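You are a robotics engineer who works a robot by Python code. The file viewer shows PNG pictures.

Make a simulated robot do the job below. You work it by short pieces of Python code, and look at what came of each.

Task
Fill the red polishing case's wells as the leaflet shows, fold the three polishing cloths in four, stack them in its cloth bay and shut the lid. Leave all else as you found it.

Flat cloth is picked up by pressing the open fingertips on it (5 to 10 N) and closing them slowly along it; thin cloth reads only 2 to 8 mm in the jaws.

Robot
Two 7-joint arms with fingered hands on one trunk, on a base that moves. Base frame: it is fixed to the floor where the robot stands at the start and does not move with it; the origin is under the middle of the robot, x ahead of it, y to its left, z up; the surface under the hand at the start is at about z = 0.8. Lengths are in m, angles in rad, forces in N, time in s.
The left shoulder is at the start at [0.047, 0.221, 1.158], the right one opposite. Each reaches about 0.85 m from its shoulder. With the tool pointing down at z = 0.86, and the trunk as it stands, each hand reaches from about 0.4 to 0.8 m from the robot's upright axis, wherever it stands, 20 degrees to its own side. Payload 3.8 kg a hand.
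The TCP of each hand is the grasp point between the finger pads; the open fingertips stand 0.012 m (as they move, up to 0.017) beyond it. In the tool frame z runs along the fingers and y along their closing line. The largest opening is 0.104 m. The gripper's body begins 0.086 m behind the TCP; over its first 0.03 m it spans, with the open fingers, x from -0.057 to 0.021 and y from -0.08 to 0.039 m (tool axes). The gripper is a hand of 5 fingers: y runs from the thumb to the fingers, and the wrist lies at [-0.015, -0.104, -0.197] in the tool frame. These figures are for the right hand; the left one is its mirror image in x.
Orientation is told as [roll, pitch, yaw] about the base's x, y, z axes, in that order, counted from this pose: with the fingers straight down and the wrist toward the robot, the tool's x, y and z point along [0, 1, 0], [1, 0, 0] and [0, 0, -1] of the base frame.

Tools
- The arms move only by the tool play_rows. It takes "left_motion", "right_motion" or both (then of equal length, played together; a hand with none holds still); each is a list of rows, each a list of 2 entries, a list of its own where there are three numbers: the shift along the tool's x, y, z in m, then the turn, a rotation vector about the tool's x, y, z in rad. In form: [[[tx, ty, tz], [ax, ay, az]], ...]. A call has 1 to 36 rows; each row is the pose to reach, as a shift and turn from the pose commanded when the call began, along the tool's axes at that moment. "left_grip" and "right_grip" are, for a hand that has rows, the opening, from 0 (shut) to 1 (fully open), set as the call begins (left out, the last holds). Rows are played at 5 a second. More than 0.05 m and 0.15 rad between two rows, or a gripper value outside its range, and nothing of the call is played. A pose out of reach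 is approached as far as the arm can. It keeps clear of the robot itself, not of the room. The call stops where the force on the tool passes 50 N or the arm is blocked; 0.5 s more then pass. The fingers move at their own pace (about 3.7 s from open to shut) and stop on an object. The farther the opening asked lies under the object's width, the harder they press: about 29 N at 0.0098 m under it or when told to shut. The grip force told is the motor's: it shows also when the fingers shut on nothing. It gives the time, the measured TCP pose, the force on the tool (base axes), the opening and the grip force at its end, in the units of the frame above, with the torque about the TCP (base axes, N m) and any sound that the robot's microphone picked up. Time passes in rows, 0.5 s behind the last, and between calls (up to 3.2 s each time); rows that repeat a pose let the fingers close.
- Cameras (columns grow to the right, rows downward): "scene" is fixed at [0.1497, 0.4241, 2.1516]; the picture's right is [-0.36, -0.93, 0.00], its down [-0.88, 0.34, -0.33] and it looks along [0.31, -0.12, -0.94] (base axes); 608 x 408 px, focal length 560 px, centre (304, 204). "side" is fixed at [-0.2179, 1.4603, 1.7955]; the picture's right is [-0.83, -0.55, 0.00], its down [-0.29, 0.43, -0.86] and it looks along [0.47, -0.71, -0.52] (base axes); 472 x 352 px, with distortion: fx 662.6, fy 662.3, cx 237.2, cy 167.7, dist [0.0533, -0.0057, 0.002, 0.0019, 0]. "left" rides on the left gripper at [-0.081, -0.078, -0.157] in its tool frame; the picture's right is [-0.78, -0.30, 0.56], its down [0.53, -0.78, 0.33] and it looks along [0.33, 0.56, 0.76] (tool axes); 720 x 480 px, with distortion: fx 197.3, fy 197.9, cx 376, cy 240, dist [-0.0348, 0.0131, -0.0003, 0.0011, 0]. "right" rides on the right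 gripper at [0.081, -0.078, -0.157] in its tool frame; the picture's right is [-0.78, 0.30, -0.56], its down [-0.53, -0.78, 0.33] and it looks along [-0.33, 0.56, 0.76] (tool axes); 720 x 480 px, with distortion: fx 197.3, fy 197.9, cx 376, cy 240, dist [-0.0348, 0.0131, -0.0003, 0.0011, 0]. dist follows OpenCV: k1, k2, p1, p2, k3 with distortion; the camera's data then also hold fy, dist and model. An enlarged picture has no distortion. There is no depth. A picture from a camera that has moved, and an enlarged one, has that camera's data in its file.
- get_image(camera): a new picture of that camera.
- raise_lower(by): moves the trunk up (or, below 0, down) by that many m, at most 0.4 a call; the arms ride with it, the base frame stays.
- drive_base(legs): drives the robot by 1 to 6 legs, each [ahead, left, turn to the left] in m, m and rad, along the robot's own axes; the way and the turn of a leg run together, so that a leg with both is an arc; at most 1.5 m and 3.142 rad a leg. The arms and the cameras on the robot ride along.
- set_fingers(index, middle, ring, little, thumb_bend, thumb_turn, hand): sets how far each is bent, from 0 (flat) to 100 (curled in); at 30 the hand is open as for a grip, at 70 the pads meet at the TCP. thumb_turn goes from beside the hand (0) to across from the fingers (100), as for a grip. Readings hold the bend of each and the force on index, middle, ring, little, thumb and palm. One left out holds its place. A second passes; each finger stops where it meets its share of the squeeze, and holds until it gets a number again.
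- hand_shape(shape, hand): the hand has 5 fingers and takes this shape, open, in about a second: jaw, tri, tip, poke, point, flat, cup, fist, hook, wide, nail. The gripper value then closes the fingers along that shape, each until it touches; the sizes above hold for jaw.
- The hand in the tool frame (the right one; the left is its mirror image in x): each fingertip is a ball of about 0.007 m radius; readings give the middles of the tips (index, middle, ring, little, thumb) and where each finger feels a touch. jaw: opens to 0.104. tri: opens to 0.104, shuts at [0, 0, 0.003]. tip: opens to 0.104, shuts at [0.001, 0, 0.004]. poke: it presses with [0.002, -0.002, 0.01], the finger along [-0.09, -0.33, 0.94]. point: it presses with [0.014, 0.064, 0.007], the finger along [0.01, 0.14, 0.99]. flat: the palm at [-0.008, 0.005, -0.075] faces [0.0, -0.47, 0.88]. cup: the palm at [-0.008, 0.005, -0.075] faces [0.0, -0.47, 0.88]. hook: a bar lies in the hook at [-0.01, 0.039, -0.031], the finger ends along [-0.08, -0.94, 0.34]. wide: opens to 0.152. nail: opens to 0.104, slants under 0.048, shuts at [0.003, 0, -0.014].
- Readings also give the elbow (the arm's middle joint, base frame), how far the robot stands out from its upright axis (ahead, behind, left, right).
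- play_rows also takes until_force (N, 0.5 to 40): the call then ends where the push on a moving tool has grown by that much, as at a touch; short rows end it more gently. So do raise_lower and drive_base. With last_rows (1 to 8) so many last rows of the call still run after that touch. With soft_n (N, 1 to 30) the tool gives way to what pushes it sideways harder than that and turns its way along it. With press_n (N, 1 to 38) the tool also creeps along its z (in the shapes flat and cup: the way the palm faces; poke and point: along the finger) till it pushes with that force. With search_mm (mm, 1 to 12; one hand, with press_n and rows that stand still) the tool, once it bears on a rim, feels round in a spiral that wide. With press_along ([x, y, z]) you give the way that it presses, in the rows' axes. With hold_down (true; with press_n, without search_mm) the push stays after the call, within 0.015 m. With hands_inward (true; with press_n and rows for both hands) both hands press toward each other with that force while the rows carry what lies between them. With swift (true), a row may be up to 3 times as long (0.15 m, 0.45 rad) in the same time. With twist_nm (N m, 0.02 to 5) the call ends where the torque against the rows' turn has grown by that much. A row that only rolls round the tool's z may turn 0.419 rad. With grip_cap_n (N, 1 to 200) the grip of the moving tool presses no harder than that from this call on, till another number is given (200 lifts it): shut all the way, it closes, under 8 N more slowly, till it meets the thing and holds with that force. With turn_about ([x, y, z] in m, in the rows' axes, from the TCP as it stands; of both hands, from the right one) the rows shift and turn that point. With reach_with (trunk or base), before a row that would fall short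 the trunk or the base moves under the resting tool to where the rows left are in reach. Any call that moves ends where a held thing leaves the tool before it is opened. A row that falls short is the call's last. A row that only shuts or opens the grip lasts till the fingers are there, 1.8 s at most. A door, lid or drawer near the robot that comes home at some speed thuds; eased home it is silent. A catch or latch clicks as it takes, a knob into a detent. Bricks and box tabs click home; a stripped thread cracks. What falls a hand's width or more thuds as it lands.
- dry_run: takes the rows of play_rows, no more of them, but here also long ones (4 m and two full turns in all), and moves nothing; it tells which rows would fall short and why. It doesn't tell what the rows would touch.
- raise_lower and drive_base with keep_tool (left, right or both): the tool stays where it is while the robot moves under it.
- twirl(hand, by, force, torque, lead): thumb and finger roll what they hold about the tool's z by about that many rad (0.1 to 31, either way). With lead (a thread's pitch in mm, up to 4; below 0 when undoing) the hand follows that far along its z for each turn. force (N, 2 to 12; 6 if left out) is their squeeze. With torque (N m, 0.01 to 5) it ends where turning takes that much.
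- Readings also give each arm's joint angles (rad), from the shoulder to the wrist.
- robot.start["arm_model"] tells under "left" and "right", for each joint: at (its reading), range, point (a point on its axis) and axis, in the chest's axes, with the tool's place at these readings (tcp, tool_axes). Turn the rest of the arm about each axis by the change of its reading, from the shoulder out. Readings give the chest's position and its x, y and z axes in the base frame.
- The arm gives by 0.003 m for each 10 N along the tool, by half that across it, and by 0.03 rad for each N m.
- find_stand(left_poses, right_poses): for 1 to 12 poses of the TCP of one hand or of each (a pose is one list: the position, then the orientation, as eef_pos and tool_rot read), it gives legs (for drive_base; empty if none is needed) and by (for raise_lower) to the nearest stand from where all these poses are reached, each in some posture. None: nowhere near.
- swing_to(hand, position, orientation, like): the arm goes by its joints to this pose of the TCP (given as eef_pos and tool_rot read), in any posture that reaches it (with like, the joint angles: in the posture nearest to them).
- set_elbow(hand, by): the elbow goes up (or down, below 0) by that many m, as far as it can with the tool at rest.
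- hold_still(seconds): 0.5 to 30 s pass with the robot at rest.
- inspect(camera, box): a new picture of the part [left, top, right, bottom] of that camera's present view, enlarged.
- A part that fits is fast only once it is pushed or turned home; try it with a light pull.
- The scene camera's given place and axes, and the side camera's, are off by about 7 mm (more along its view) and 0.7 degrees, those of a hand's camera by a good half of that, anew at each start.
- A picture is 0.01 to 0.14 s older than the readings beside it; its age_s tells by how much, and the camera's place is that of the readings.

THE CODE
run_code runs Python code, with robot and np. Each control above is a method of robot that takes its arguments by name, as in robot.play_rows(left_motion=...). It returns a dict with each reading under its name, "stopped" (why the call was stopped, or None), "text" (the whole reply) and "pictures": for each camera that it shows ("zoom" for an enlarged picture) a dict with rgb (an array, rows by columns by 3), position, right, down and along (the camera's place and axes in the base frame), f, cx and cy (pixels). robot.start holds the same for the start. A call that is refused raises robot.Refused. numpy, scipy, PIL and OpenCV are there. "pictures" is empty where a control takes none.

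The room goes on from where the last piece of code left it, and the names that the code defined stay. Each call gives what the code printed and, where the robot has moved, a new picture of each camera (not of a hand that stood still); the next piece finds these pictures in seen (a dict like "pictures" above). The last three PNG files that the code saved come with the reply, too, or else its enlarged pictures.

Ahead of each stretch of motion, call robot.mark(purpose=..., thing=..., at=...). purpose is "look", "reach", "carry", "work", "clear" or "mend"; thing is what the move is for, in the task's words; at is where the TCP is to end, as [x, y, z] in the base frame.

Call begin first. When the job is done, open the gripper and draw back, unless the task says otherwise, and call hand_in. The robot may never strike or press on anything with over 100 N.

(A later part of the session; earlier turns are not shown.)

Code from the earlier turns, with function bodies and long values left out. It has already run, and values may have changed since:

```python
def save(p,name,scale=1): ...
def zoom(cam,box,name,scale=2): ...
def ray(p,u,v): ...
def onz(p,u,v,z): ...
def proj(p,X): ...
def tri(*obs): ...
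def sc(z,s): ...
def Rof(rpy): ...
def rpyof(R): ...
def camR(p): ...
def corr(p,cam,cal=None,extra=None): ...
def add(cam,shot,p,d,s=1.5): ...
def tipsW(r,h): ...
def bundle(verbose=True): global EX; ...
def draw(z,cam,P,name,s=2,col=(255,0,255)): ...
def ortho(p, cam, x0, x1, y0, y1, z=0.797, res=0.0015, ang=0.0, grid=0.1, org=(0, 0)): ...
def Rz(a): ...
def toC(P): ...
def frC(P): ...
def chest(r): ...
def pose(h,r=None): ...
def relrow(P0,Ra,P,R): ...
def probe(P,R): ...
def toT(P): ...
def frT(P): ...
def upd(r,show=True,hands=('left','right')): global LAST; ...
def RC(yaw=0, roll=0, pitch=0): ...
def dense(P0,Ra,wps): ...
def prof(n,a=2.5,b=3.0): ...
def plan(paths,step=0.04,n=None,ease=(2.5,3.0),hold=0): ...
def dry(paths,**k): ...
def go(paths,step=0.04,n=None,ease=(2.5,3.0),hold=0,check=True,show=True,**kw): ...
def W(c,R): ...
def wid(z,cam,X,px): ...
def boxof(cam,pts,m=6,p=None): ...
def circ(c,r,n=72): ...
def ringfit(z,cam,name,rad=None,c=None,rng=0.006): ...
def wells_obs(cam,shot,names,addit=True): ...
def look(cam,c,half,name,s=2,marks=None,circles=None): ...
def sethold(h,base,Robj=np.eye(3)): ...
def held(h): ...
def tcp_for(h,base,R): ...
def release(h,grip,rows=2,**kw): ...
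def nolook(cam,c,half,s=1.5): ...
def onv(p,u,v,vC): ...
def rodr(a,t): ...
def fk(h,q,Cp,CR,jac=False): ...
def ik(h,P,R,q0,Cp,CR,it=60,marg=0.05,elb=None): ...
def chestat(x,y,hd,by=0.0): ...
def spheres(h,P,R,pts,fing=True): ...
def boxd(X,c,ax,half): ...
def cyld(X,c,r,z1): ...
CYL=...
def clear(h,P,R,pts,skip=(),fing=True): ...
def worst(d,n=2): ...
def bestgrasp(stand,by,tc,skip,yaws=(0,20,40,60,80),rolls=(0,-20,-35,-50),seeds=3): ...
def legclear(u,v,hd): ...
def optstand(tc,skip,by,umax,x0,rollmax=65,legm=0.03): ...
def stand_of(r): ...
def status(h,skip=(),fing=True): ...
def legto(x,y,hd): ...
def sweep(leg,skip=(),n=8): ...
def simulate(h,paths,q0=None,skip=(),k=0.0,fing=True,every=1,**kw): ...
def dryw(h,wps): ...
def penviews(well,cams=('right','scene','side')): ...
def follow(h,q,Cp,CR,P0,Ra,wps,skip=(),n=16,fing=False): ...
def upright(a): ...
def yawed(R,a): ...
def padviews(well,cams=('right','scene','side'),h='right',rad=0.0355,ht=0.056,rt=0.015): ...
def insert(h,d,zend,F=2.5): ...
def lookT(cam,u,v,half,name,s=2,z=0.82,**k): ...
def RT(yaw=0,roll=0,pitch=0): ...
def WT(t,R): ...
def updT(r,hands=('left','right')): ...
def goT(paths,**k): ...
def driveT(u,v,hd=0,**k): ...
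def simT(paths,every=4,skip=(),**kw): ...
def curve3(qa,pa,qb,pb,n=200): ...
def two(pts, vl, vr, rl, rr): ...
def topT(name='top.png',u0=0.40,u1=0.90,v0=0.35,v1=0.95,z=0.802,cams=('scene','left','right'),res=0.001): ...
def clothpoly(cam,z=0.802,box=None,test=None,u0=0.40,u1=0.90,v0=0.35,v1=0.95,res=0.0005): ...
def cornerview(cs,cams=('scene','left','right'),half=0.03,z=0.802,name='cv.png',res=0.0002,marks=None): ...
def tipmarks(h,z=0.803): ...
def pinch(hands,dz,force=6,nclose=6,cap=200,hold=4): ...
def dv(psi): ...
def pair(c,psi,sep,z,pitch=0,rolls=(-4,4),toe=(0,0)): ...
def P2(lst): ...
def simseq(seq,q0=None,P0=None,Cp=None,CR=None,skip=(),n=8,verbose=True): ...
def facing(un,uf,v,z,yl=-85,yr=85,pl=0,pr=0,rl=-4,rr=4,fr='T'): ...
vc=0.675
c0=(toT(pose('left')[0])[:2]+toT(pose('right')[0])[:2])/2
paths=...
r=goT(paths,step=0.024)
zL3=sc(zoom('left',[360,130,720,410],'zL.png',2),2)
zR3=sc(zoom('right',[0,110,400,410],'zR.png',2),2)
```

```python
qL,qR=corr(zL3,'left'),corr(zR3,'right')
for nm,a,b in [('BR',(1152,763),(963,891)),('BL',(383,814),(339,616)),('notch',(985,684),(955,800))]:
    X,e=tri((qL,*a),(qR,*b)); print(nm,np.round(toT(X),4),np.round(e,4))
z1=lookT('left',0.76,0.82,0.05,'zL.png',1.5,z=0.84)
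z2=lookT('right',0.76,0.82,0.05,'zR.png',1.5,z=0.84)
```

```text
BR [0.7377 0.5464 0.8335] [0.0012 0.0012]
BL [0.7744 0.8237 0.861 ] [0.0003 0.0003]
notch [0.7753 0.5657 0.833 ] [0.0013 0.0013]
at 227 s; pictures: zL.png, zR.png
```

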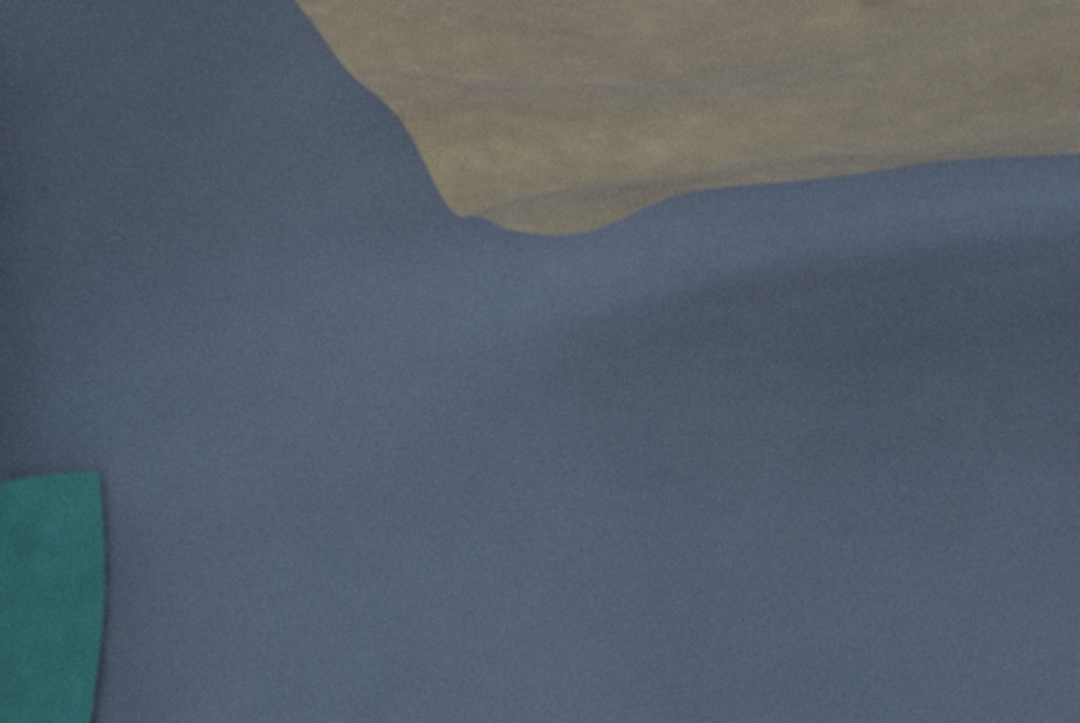

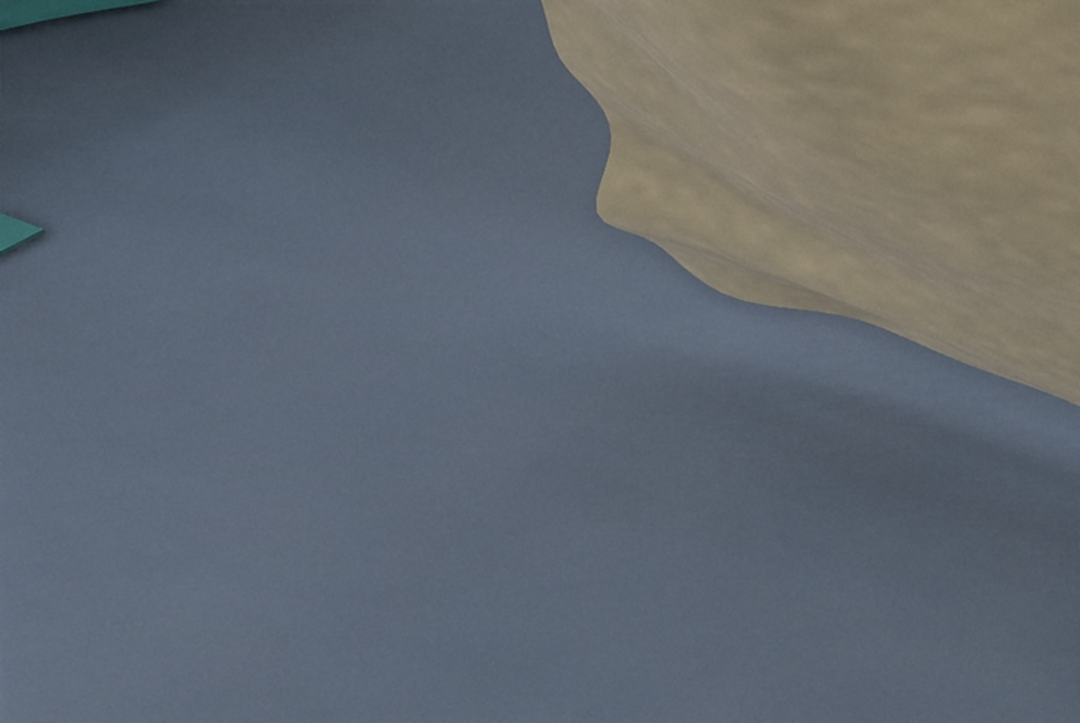

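```python
robot.mark(purpose='work',thing='beige polishing cloth, first fold',at=list(frT([0.56,0.807,0.905])))
paths=P2([pair((0.752,vc),0,0.263,1.085,-23,(-10,10)),pair((0.715,vc),0,0.263,1.052,-18,(-9,9)),pair((0.56,vc),0,0.263,0.905,0,(-6,6))])
r=goT(paths,step=0.022)
topT(u0=0.45,u1=0.85,v0=0.45,v1=0.92,res=0.0008)
```

```text
t=230.8 stopped=None
 left T[0.56   0.8057 0.9036] rot[-5.9 -0.4  0.1] F[-0.2 -0.   0.1] w=0.0000 ff=28.9 [0.1, 0.0, 0.0, 0.1, 0.1, 0.1] elb[0.26 1.05 0.94] q[ 0.39  0.67 -0.39  2.36  0.46 -1.62  0.78]
 right T[0.56   0.5425 0.9051] rot[5.9 0.2 0.3] F[0.3 0.  0. ] w=0.0000 ff=29.4 [0.1, 0.0, 0.0, 0.0, 0.0, 0.0] elb[0.32 0.22 1.03] q[ 0.9   0.91 -0.95  2.33  0.63 -1.5   1.19]
at 231 s; pictures: scene, right, left, side, top.png
```

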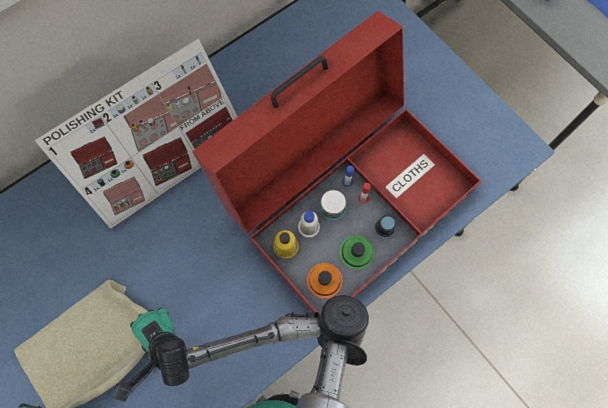

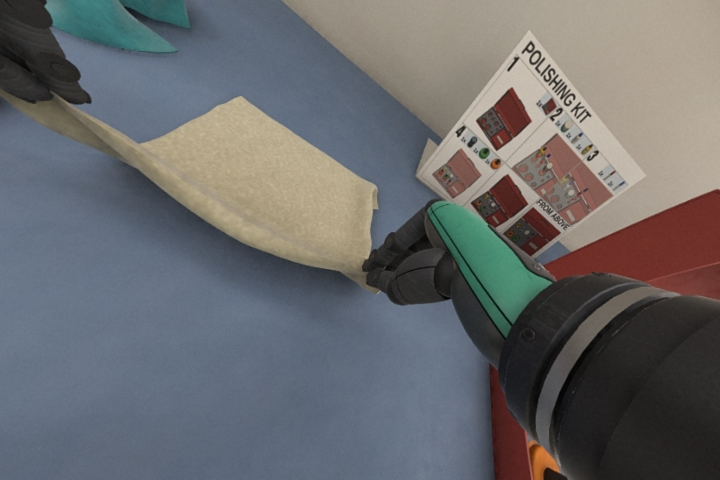

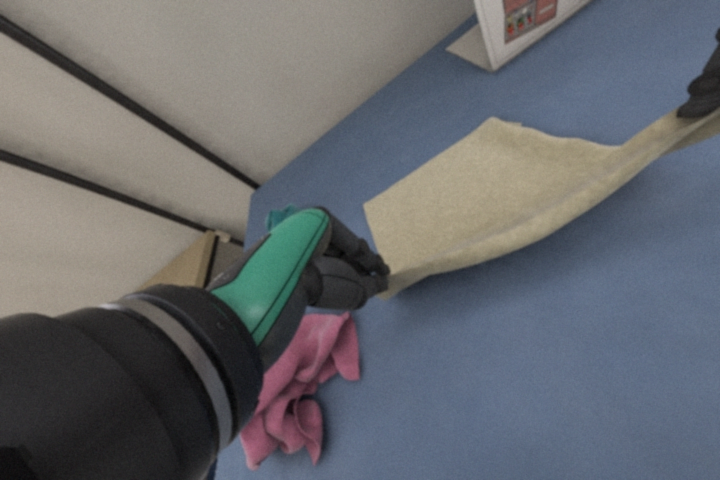

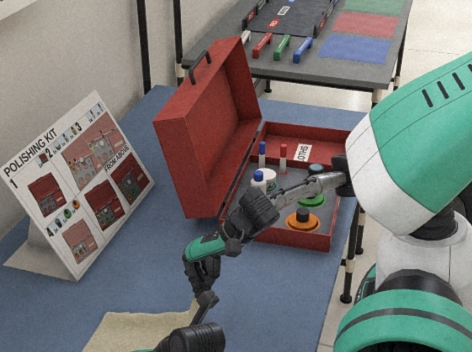

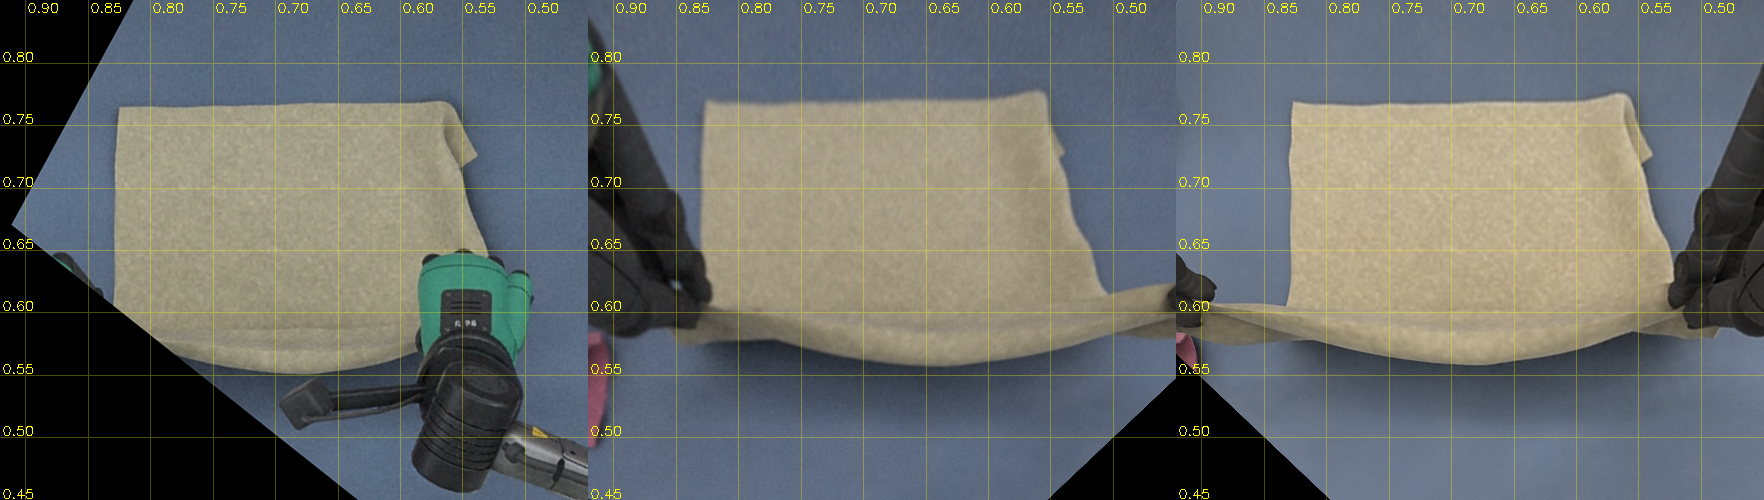

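```python
robot.mark(purpose='mend',thing='beige polishing cloth, drag the tucked corner out',at=list(frT([0.555,0.809,1.0])))
paths=P2([pair((0.55,vc),0,0.266,0.95,0,(-6,6)),pair((0.555,vc),0,0.268,1.0,-3,(-7,7))])
r=goT(paths,step=0.02)
topT(u0=0.45,u1=0.85,v0=0.45,v1=0.92,res=0.0008)
```

```text
t=232.9 stopped=None
 left T[0.5557 0.8089 1.0005] rot[-7.3 -2.8  0.5] F[-0.1  0.  -0.1] w=0.0000 ff=28.7 [0.0, 0.0, 0.0, 0.1, 0.0, 0.0] elb[0.31 1.05 0.97] q[ 0.65  0.69 -0.34  2.42  0.67 -1.83  0.86]
 right T[0.554  0.5412 1.0001] rot[ 7.  -2.9 -0.5] F[ 0.2  0.2 -0.2] w=0.0000 ff=29.3 [0.0, 0.0, 0.0, 0.1, 0.1, 0.0] elb[0.34 0.22 1.05] q[ 1.05  0.88 -0.8   2.4   0.81 -1.69  1.2 ]
at 233 s; pictures: scene, right, left, side, top.png
```

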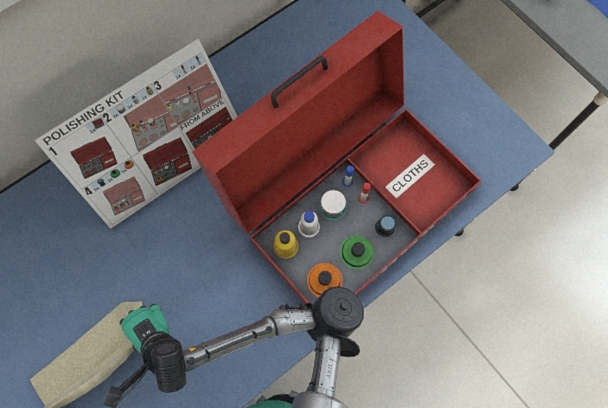

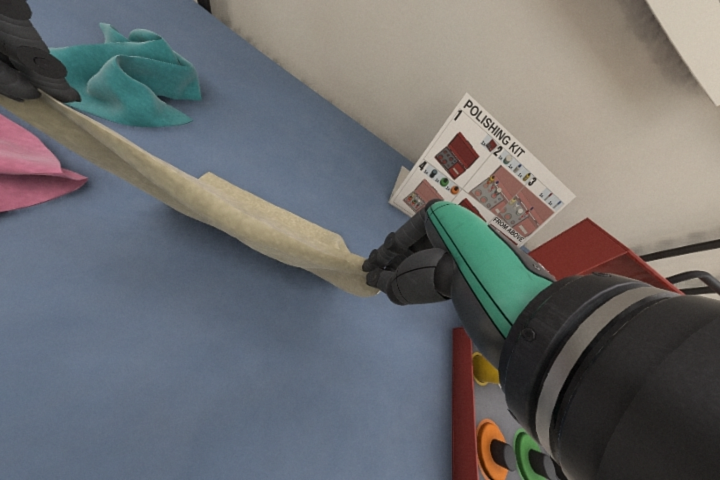

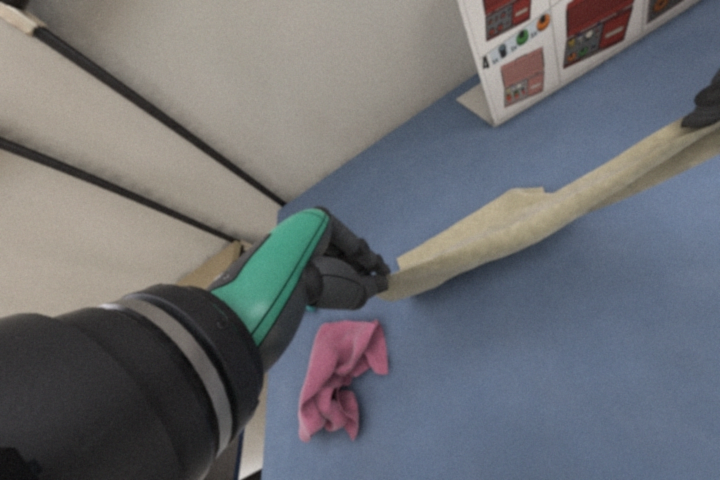

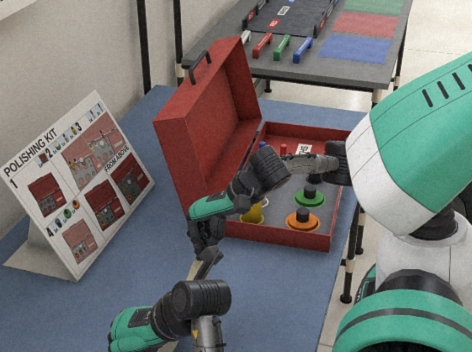

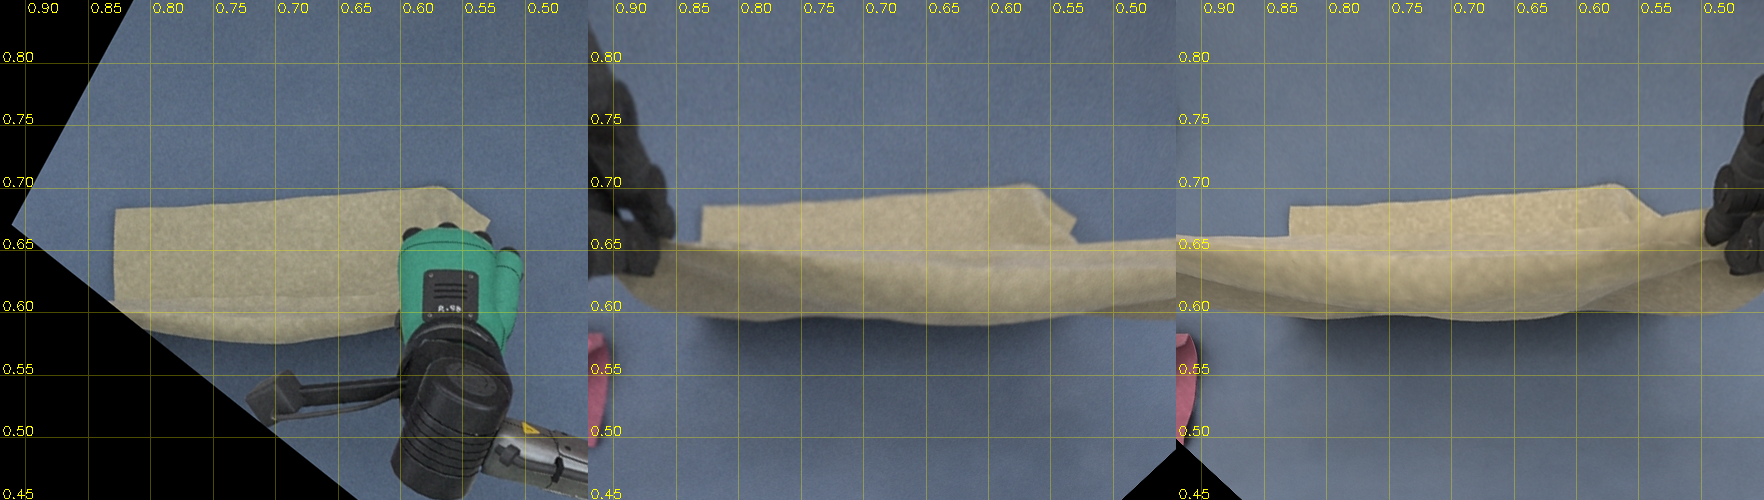

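```python
z1=lookT('left',0.68,0.55,0.05,'zL.png',1.5,z=0.81)
z2=lookT('scene',0.68,0.55,0.05,'zS.png',1.5,z=0.81)
z3=lookT('right',0.68,0.55,0.05,'zR.png',1.5,z=0.81)
```

```text
at 233 s; pictures: zL.png, zS.png, zR.png
```

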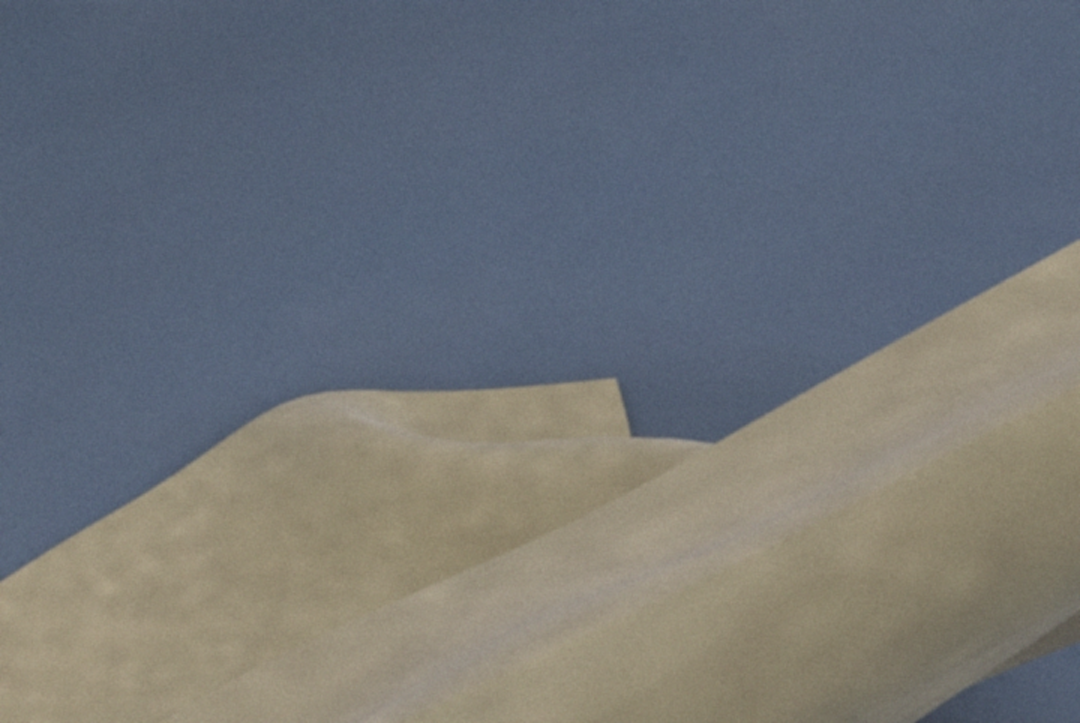

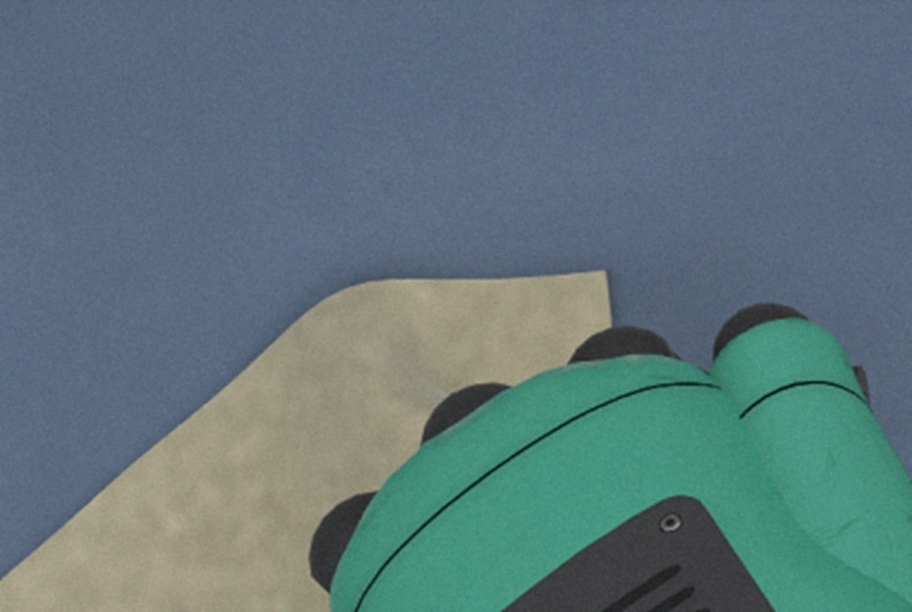

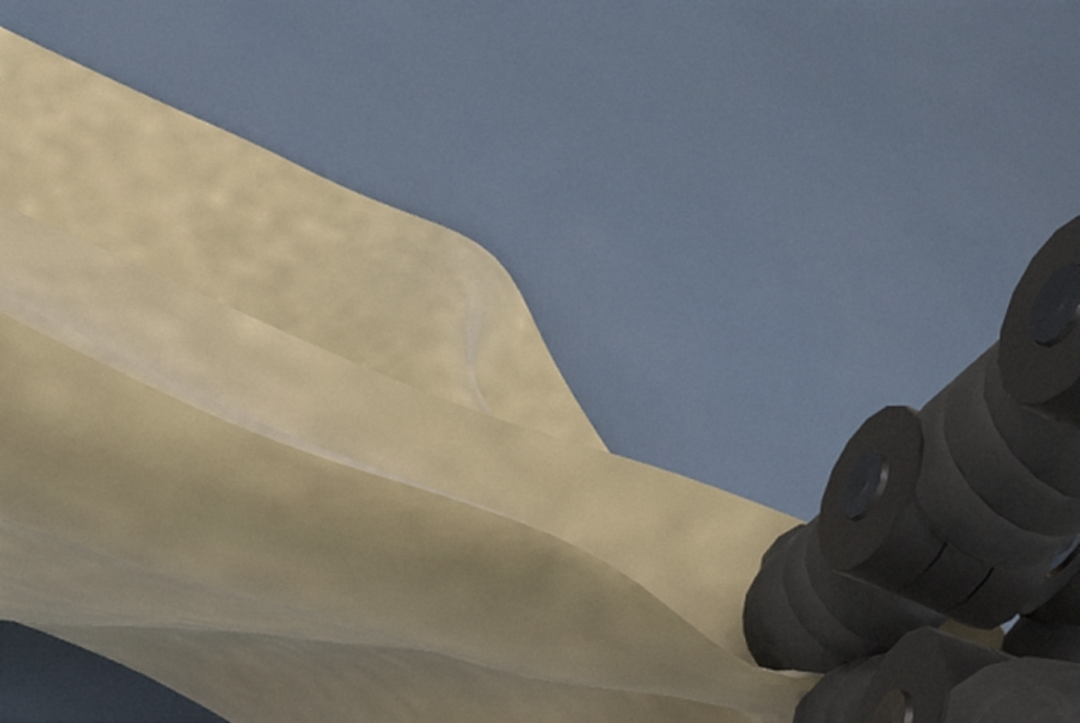

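```python
robot.mark(purpose='mend',thing='beige polishing cloth, hang it again for a clean lay-down',at=list(frT([0.83,0.809,1.10])))
paths=P2([pair((0.575,vc),0,0.268,1.09,-8,(-8,8)),pair((0.68,vc),0,0.268,1.125,-20,(-10,10)),pair((0.83,vc),0,0.268,1.105,-30,(-10,10))])
simT(paths,step=0.025)
r=goT(paths,step=0.025)
```

```text
sim rows 18 err 0.000 room (0.11, 'left', 0, 'table', 'elbow') hands (0.082, 16, 'cam', 'cam') {'left': array([ 1.13,  0.43, -0.53,  1.59,  0.35, -1.18,  0.65]), 'right': array([ 1.33,  0.54, -0.88,  1.57,  0.44, -1.14,  0.94])}
t=237.2 stopped=None
 left T[0.8302 0.8089 1.1044] rot[-11.3 -29.5   5.6] F[-0.3 -0.2  0.3] w=0.0000 ff=28.7 [0.0, 0.0, 0.1, 0.1, 0.0, 0.0] elb[0.41 1.   1.05] q[ 1.19  0.52 -0.65  1.59  0.42 -1.15  0.74]
 right T[0.8306 0.5411 1.1057] rot[ 11.6 -29.6  -5.9] F[-0.1  0.   0.1] w=0.0000 ff=28.9 [0.0, 0.1, 0.0, 0.0, 0.0, 0.0] elb[0.42 0.3  1.08] q[ 1.33  0.53 -0.87  1.57  0.43 -1.14  0.94]
at 237 s; pictures: scene, right, left, side
```

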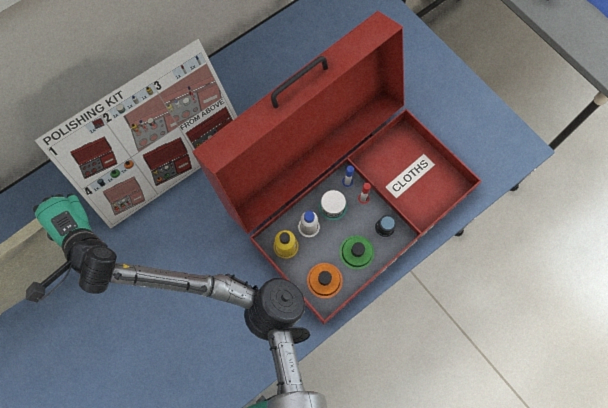

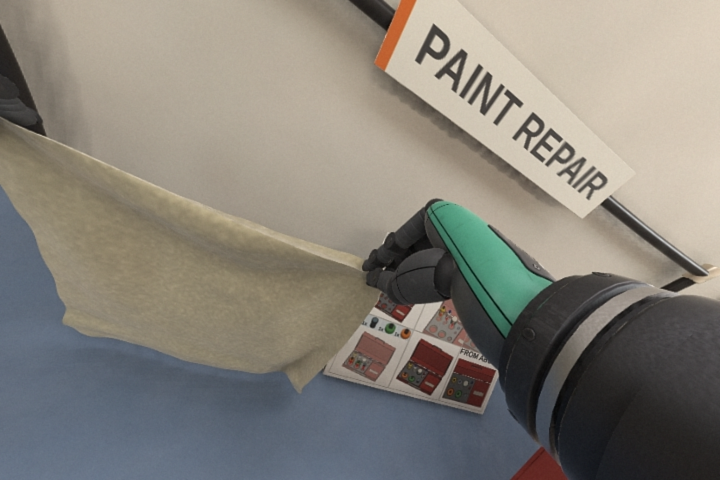

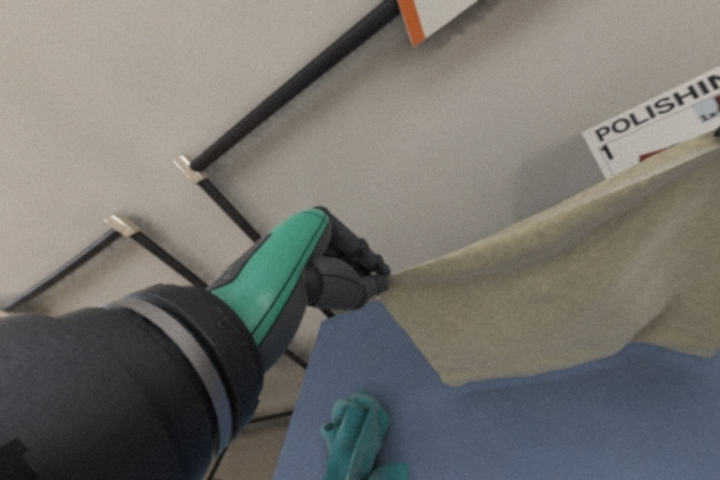

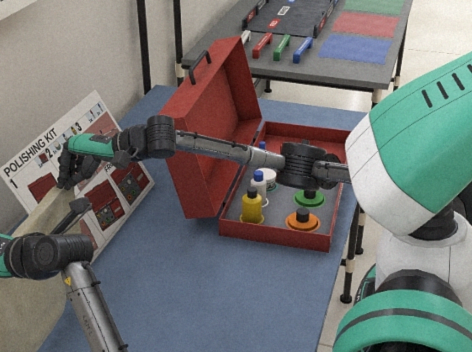

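```python
zL3=sc(zoom('left',[360,130,720,410],'zL.png',1.5),1.5)
zR3=sc(zoom('right',[0,110,400,410],'zR.png',1.5),1.5)
```

```text
at 239 s; pictures: zL.png, zR.png
```

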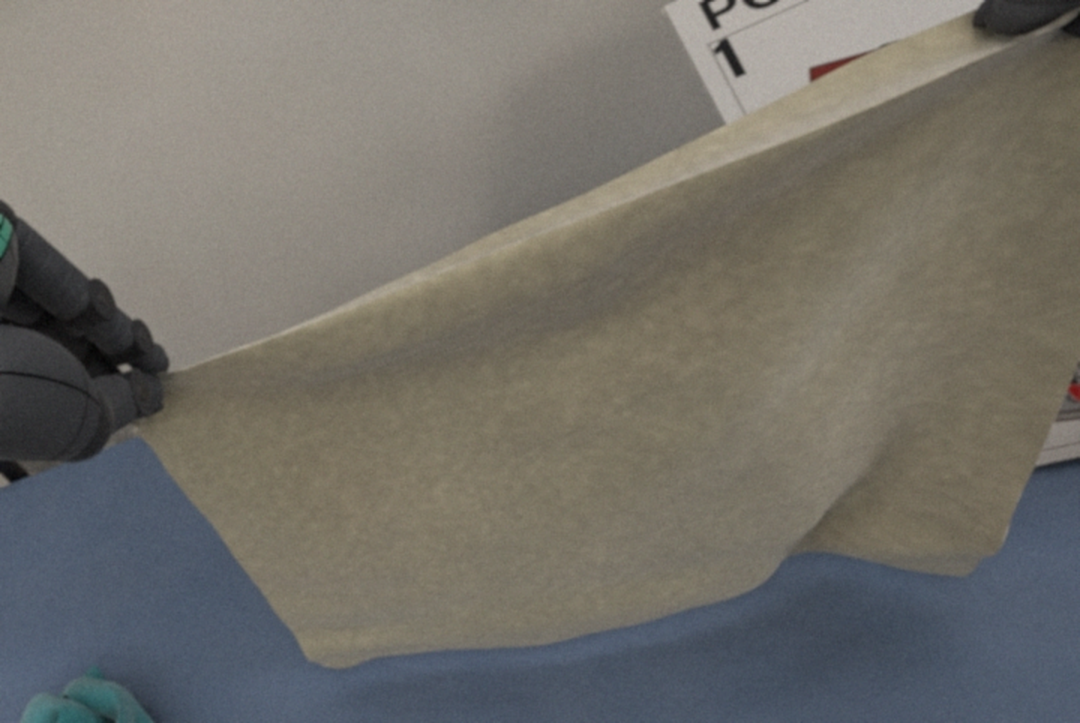

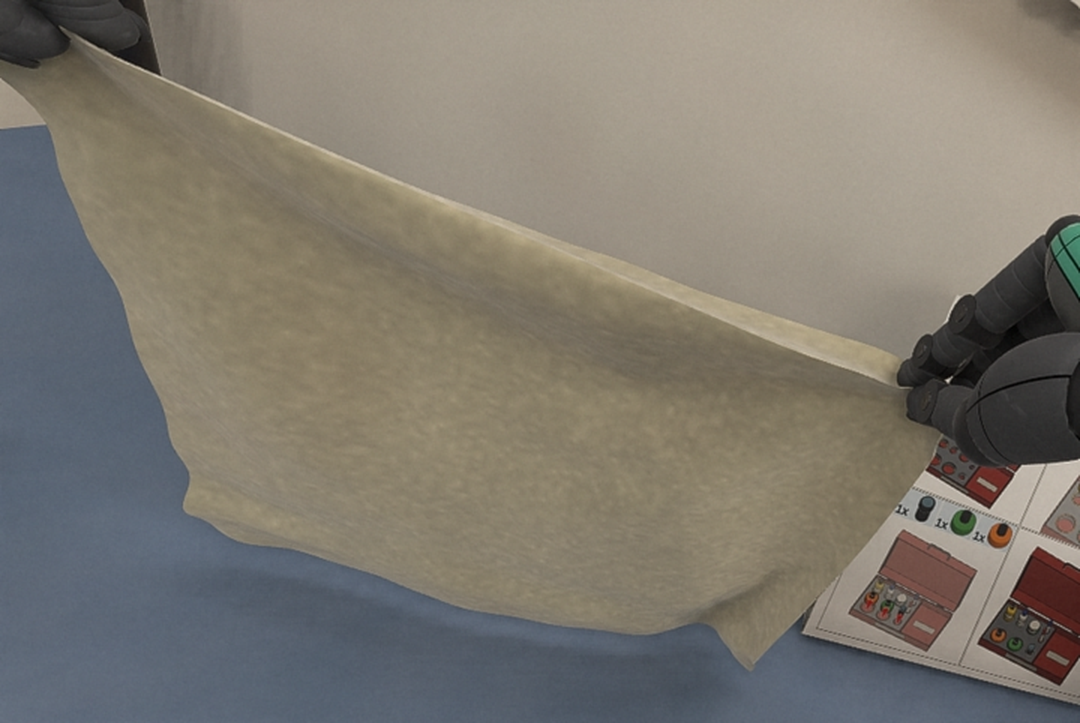

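```python
robot.mark(purpose='work',thing='beige polishing cloth, first fold',at=list(frT([0.555,0.809,0.925])))
paths=P2([pair((0.81,vc),0,0.268,1.078,-27,(-10,10)),pair((0.74,vc),0,0.268,1.055,-20,(-9,9)),pair((0.645,vc),0,0.268,1.037,-10,(-8,8)),pair((0.58,vc),0,0.268,0.99,-2,(-7,7)),pair((0.557,vc),0,0.268,0.925,0,(-6,6))])
r=goT(paths,step=0.022)
topT(u0=0.45,u1=0.85,v0=0.45,v1=0.92,res=0.0008)
```

```text
t=243.7 stopped=None
 left T[0.5568 0.8095 0.9255] rot[-5.9 -0.1  0.3] F[-0.3 -0.2  0.2] w=0.0000 ff=29.3 [0.1, 0.1, 0.0, 0.1, 0.0, 0.0] elb[0.28 1.1  1.  ] q[ 0.63  0.94 -0.59  2.38  0.67 -1.54  1.01]
 right T[0.5569 0.5404 0.9251] rot[ 5.9 -0.1  0.2] F[ 0.1 -0.   0.1] w=0.0000 ff=28.9 [0.1, 0.0, 0.1, 0.0, 0.0, 0.1] elb[0.32 0.21 1.03] q[ 0.93  0.92 -0.92  2.36  0.67 -1.54  1.2 ]
at 244 s; pictures: scene, right, left, side, top.png
```

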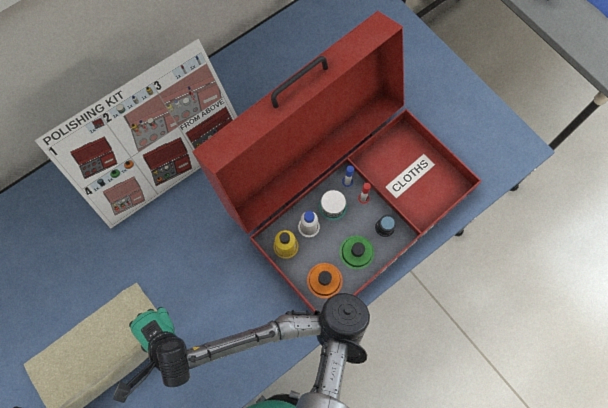

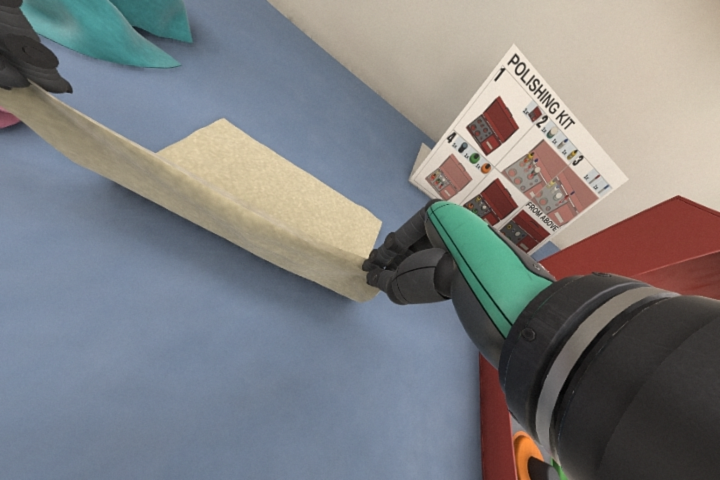

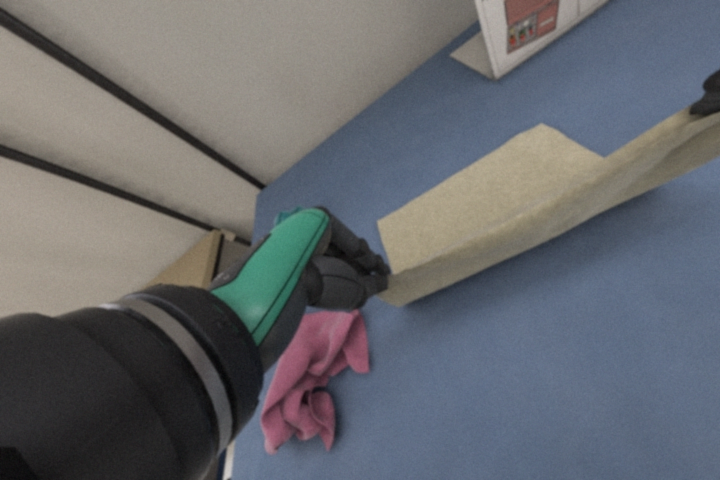

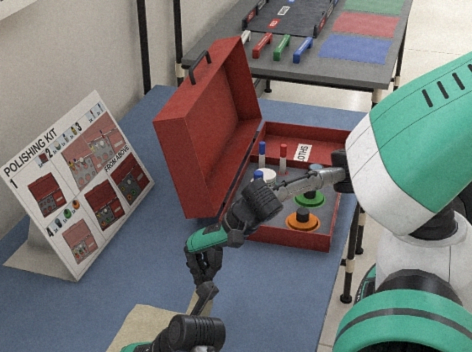

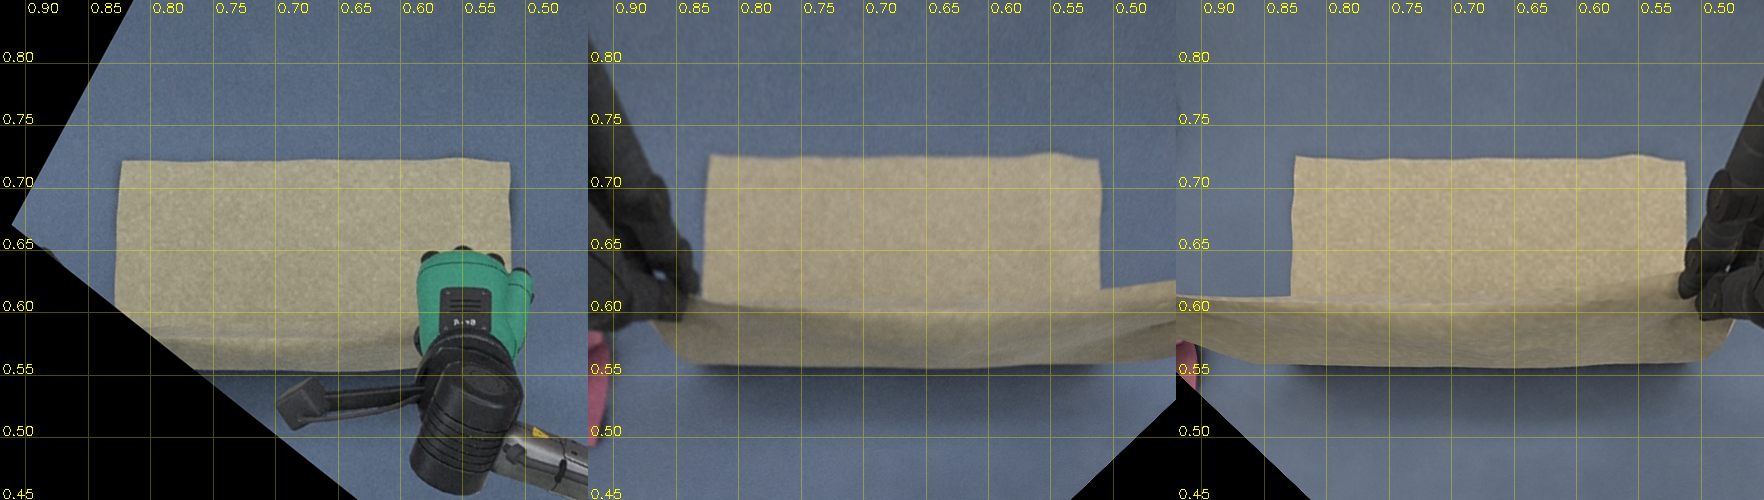

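```python
v1=0.668
paths=P2([pair((0.585,0.673),0,0.267,0.915,0,(-6,6)),pair((0.622,0.671),0,0.267,0.895,0,(-5,5)),pair((0.662,0.669),0,0.267,0.856,0,(-4,4)),pair((0.679,v1),0,0.266,0.823,0,(-4,4))])
robot.mark(purpose='work',thing='beige polishing cloth, first fold',at=list(frT([0.679,v1+0.133,0.823])))
r=goT(paths,step=0.018)
topT(u0=0.50,u1=0.80,v0=0.45,v1=0.90,res=0.0007)
zL4=lookT('left',0.69,0.80,0.05,'zL4.png',1.5,z=0.81)
zR4=lookT('right',0.69,0.535,0.05,'zR4.png',1.5,z=0.81)
```

```text
t=246.8 stopped=None
 left T[0.6782 0.7999 0.8224] rot[-4.3  0.1 -0.3] F[-0.6  0.1  0.7] w=0.0000 ff=29.0 [0.1, 0.0, 0.0, 0.0, 0.0, 0.0] elb[0.32 1.04 0.97] q[ 0.74  0.67 -0.78  1.81  0.5  -1.26  0.81]
 right T[0.6781 0.5342 0.8226] rot[ 4.   0.1 -0.1] F[ 0.1 -0.   0.2] w=0.0000 ff=28.7 [0.0, 0.0, 0.0, 0.0, 0.0, 0.1] elb[0.35 0.26 1.  ] q[ 0.94  0.71 -1.04  1.8   0.54 -1.23  1.  ]
at 247 s; pictures: scene, right, left, side, top.png, zL4.png, zR4.png
```

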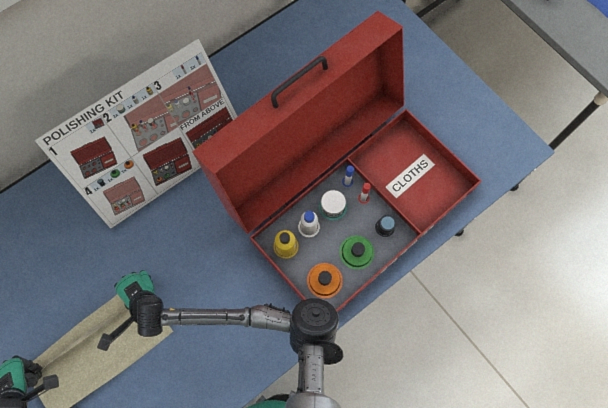

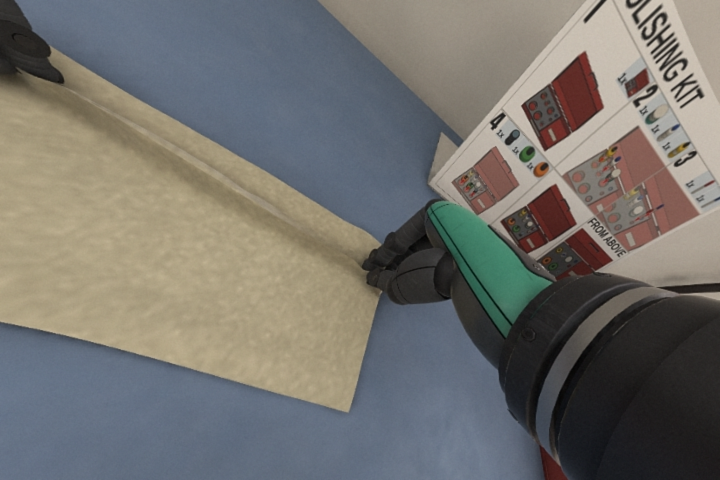

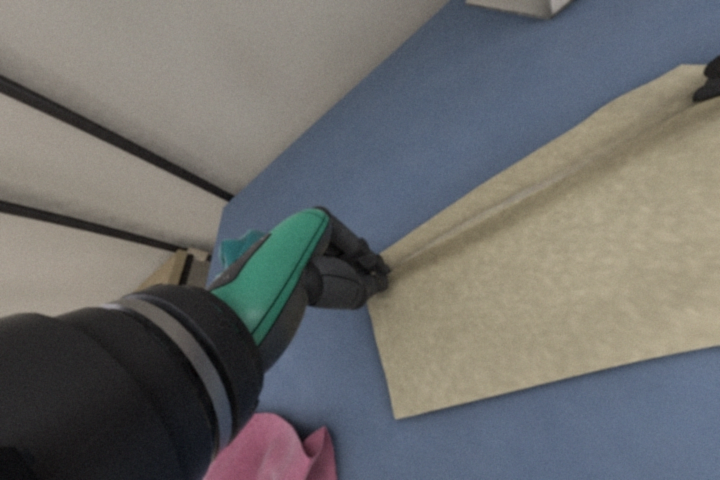

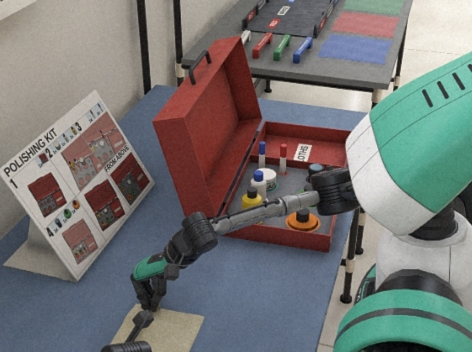

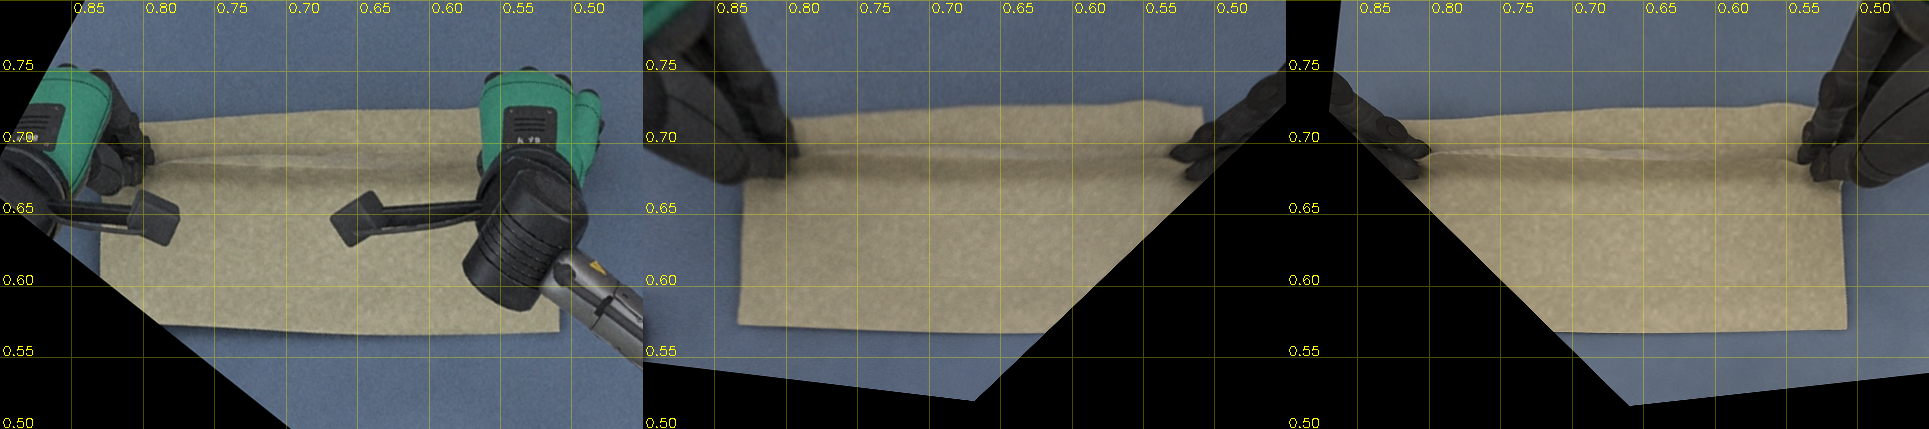

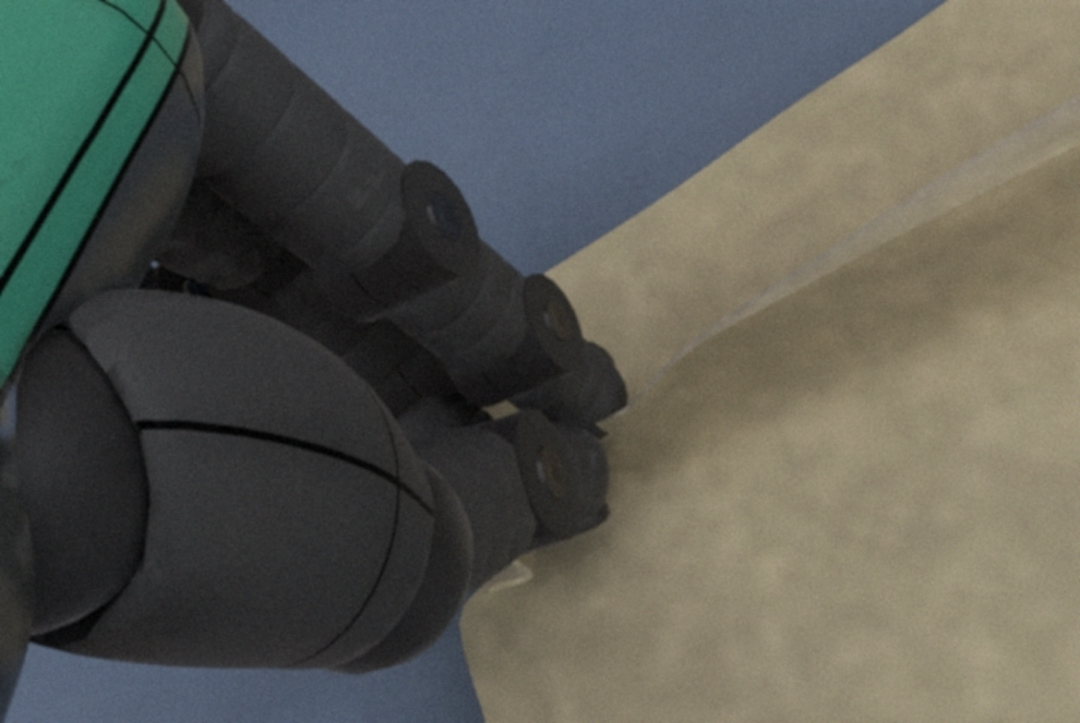

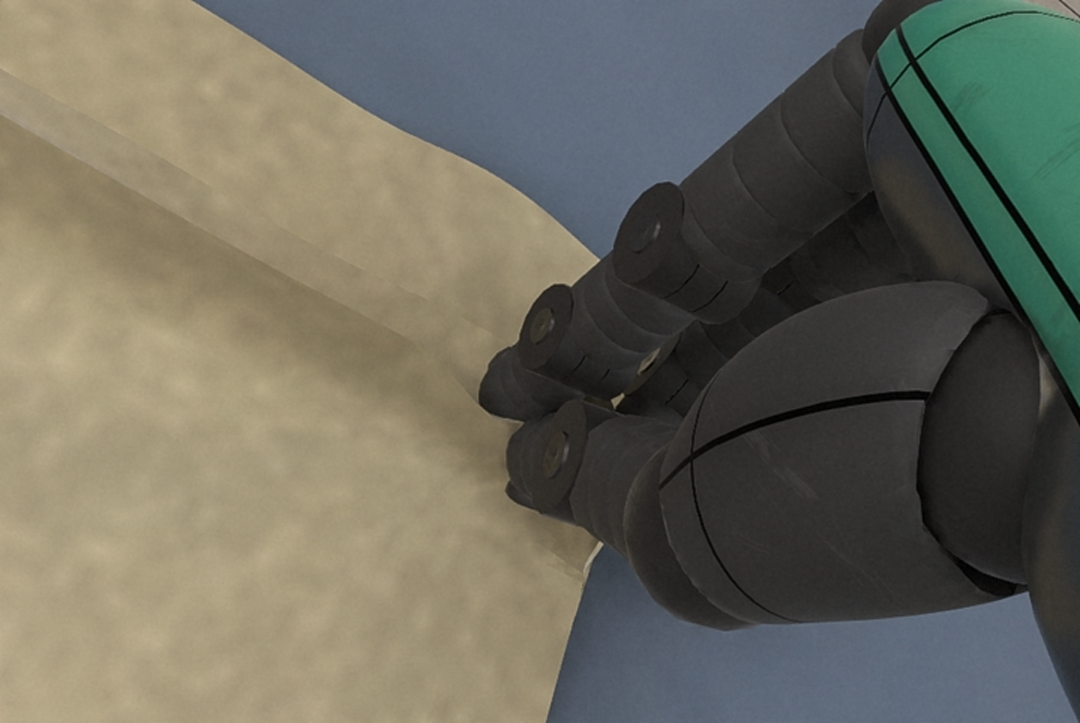

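```python
robot.mark(purpose='clear',thing='beige polishing cloth, smooth the corners out and let go',at=list(frT([0.692,v1+0.133,0.8185])))
paths=P2([pair((0.680,v1),0,0.266,0.8185,0,(-4,4)),pair((0.692,v1),0,0.266,0.8185,0,(-4,4))])
r=goT(paths,n=7,left_grip=0.31,right_grip=0.31)
topT(u0=0.50,u1=0.80,v0=0.45,v1=0.90,res=0.0007)
zL4=lookT('left',0.69,0.80,0.05,'zL4.png',1.5,z=0.81)
zR4=lookT('right',0.69,0.535,0.05,'zR4.png',1.5,z=0.81)
```

```text
t=248.5 stopped=None
 left T[0.6925 0.8009 0.8186] rot[-4.  -0.1  0.2] F[-0.5 -0.1  0.2] w=0.0350 ff=0.0 [0.1, 0.0, 0.0, 0.0, 0.0, 0.0] elb[0.33 1.03 0.97] q[ 0.77  0.64 -0.78  1.75  0.48 -1.24  0.8 ]
 right T[0.6925 0.535  0.8184] rot[ 4.   0.1 -0.1] F[0.2 0.  0. ] w=0.0334 ff=0.1 [0.1, 0.0, 0.0, 0.1, 0.0, 0.1] elb[0.36 0.27 1.  ] q[ 0.96  0.68 -1.04  1.73  0.55 -1.21  0.97]
at 249 s; pictures: scene, right, left, side, top.png, zL4.png, zR4.png
```

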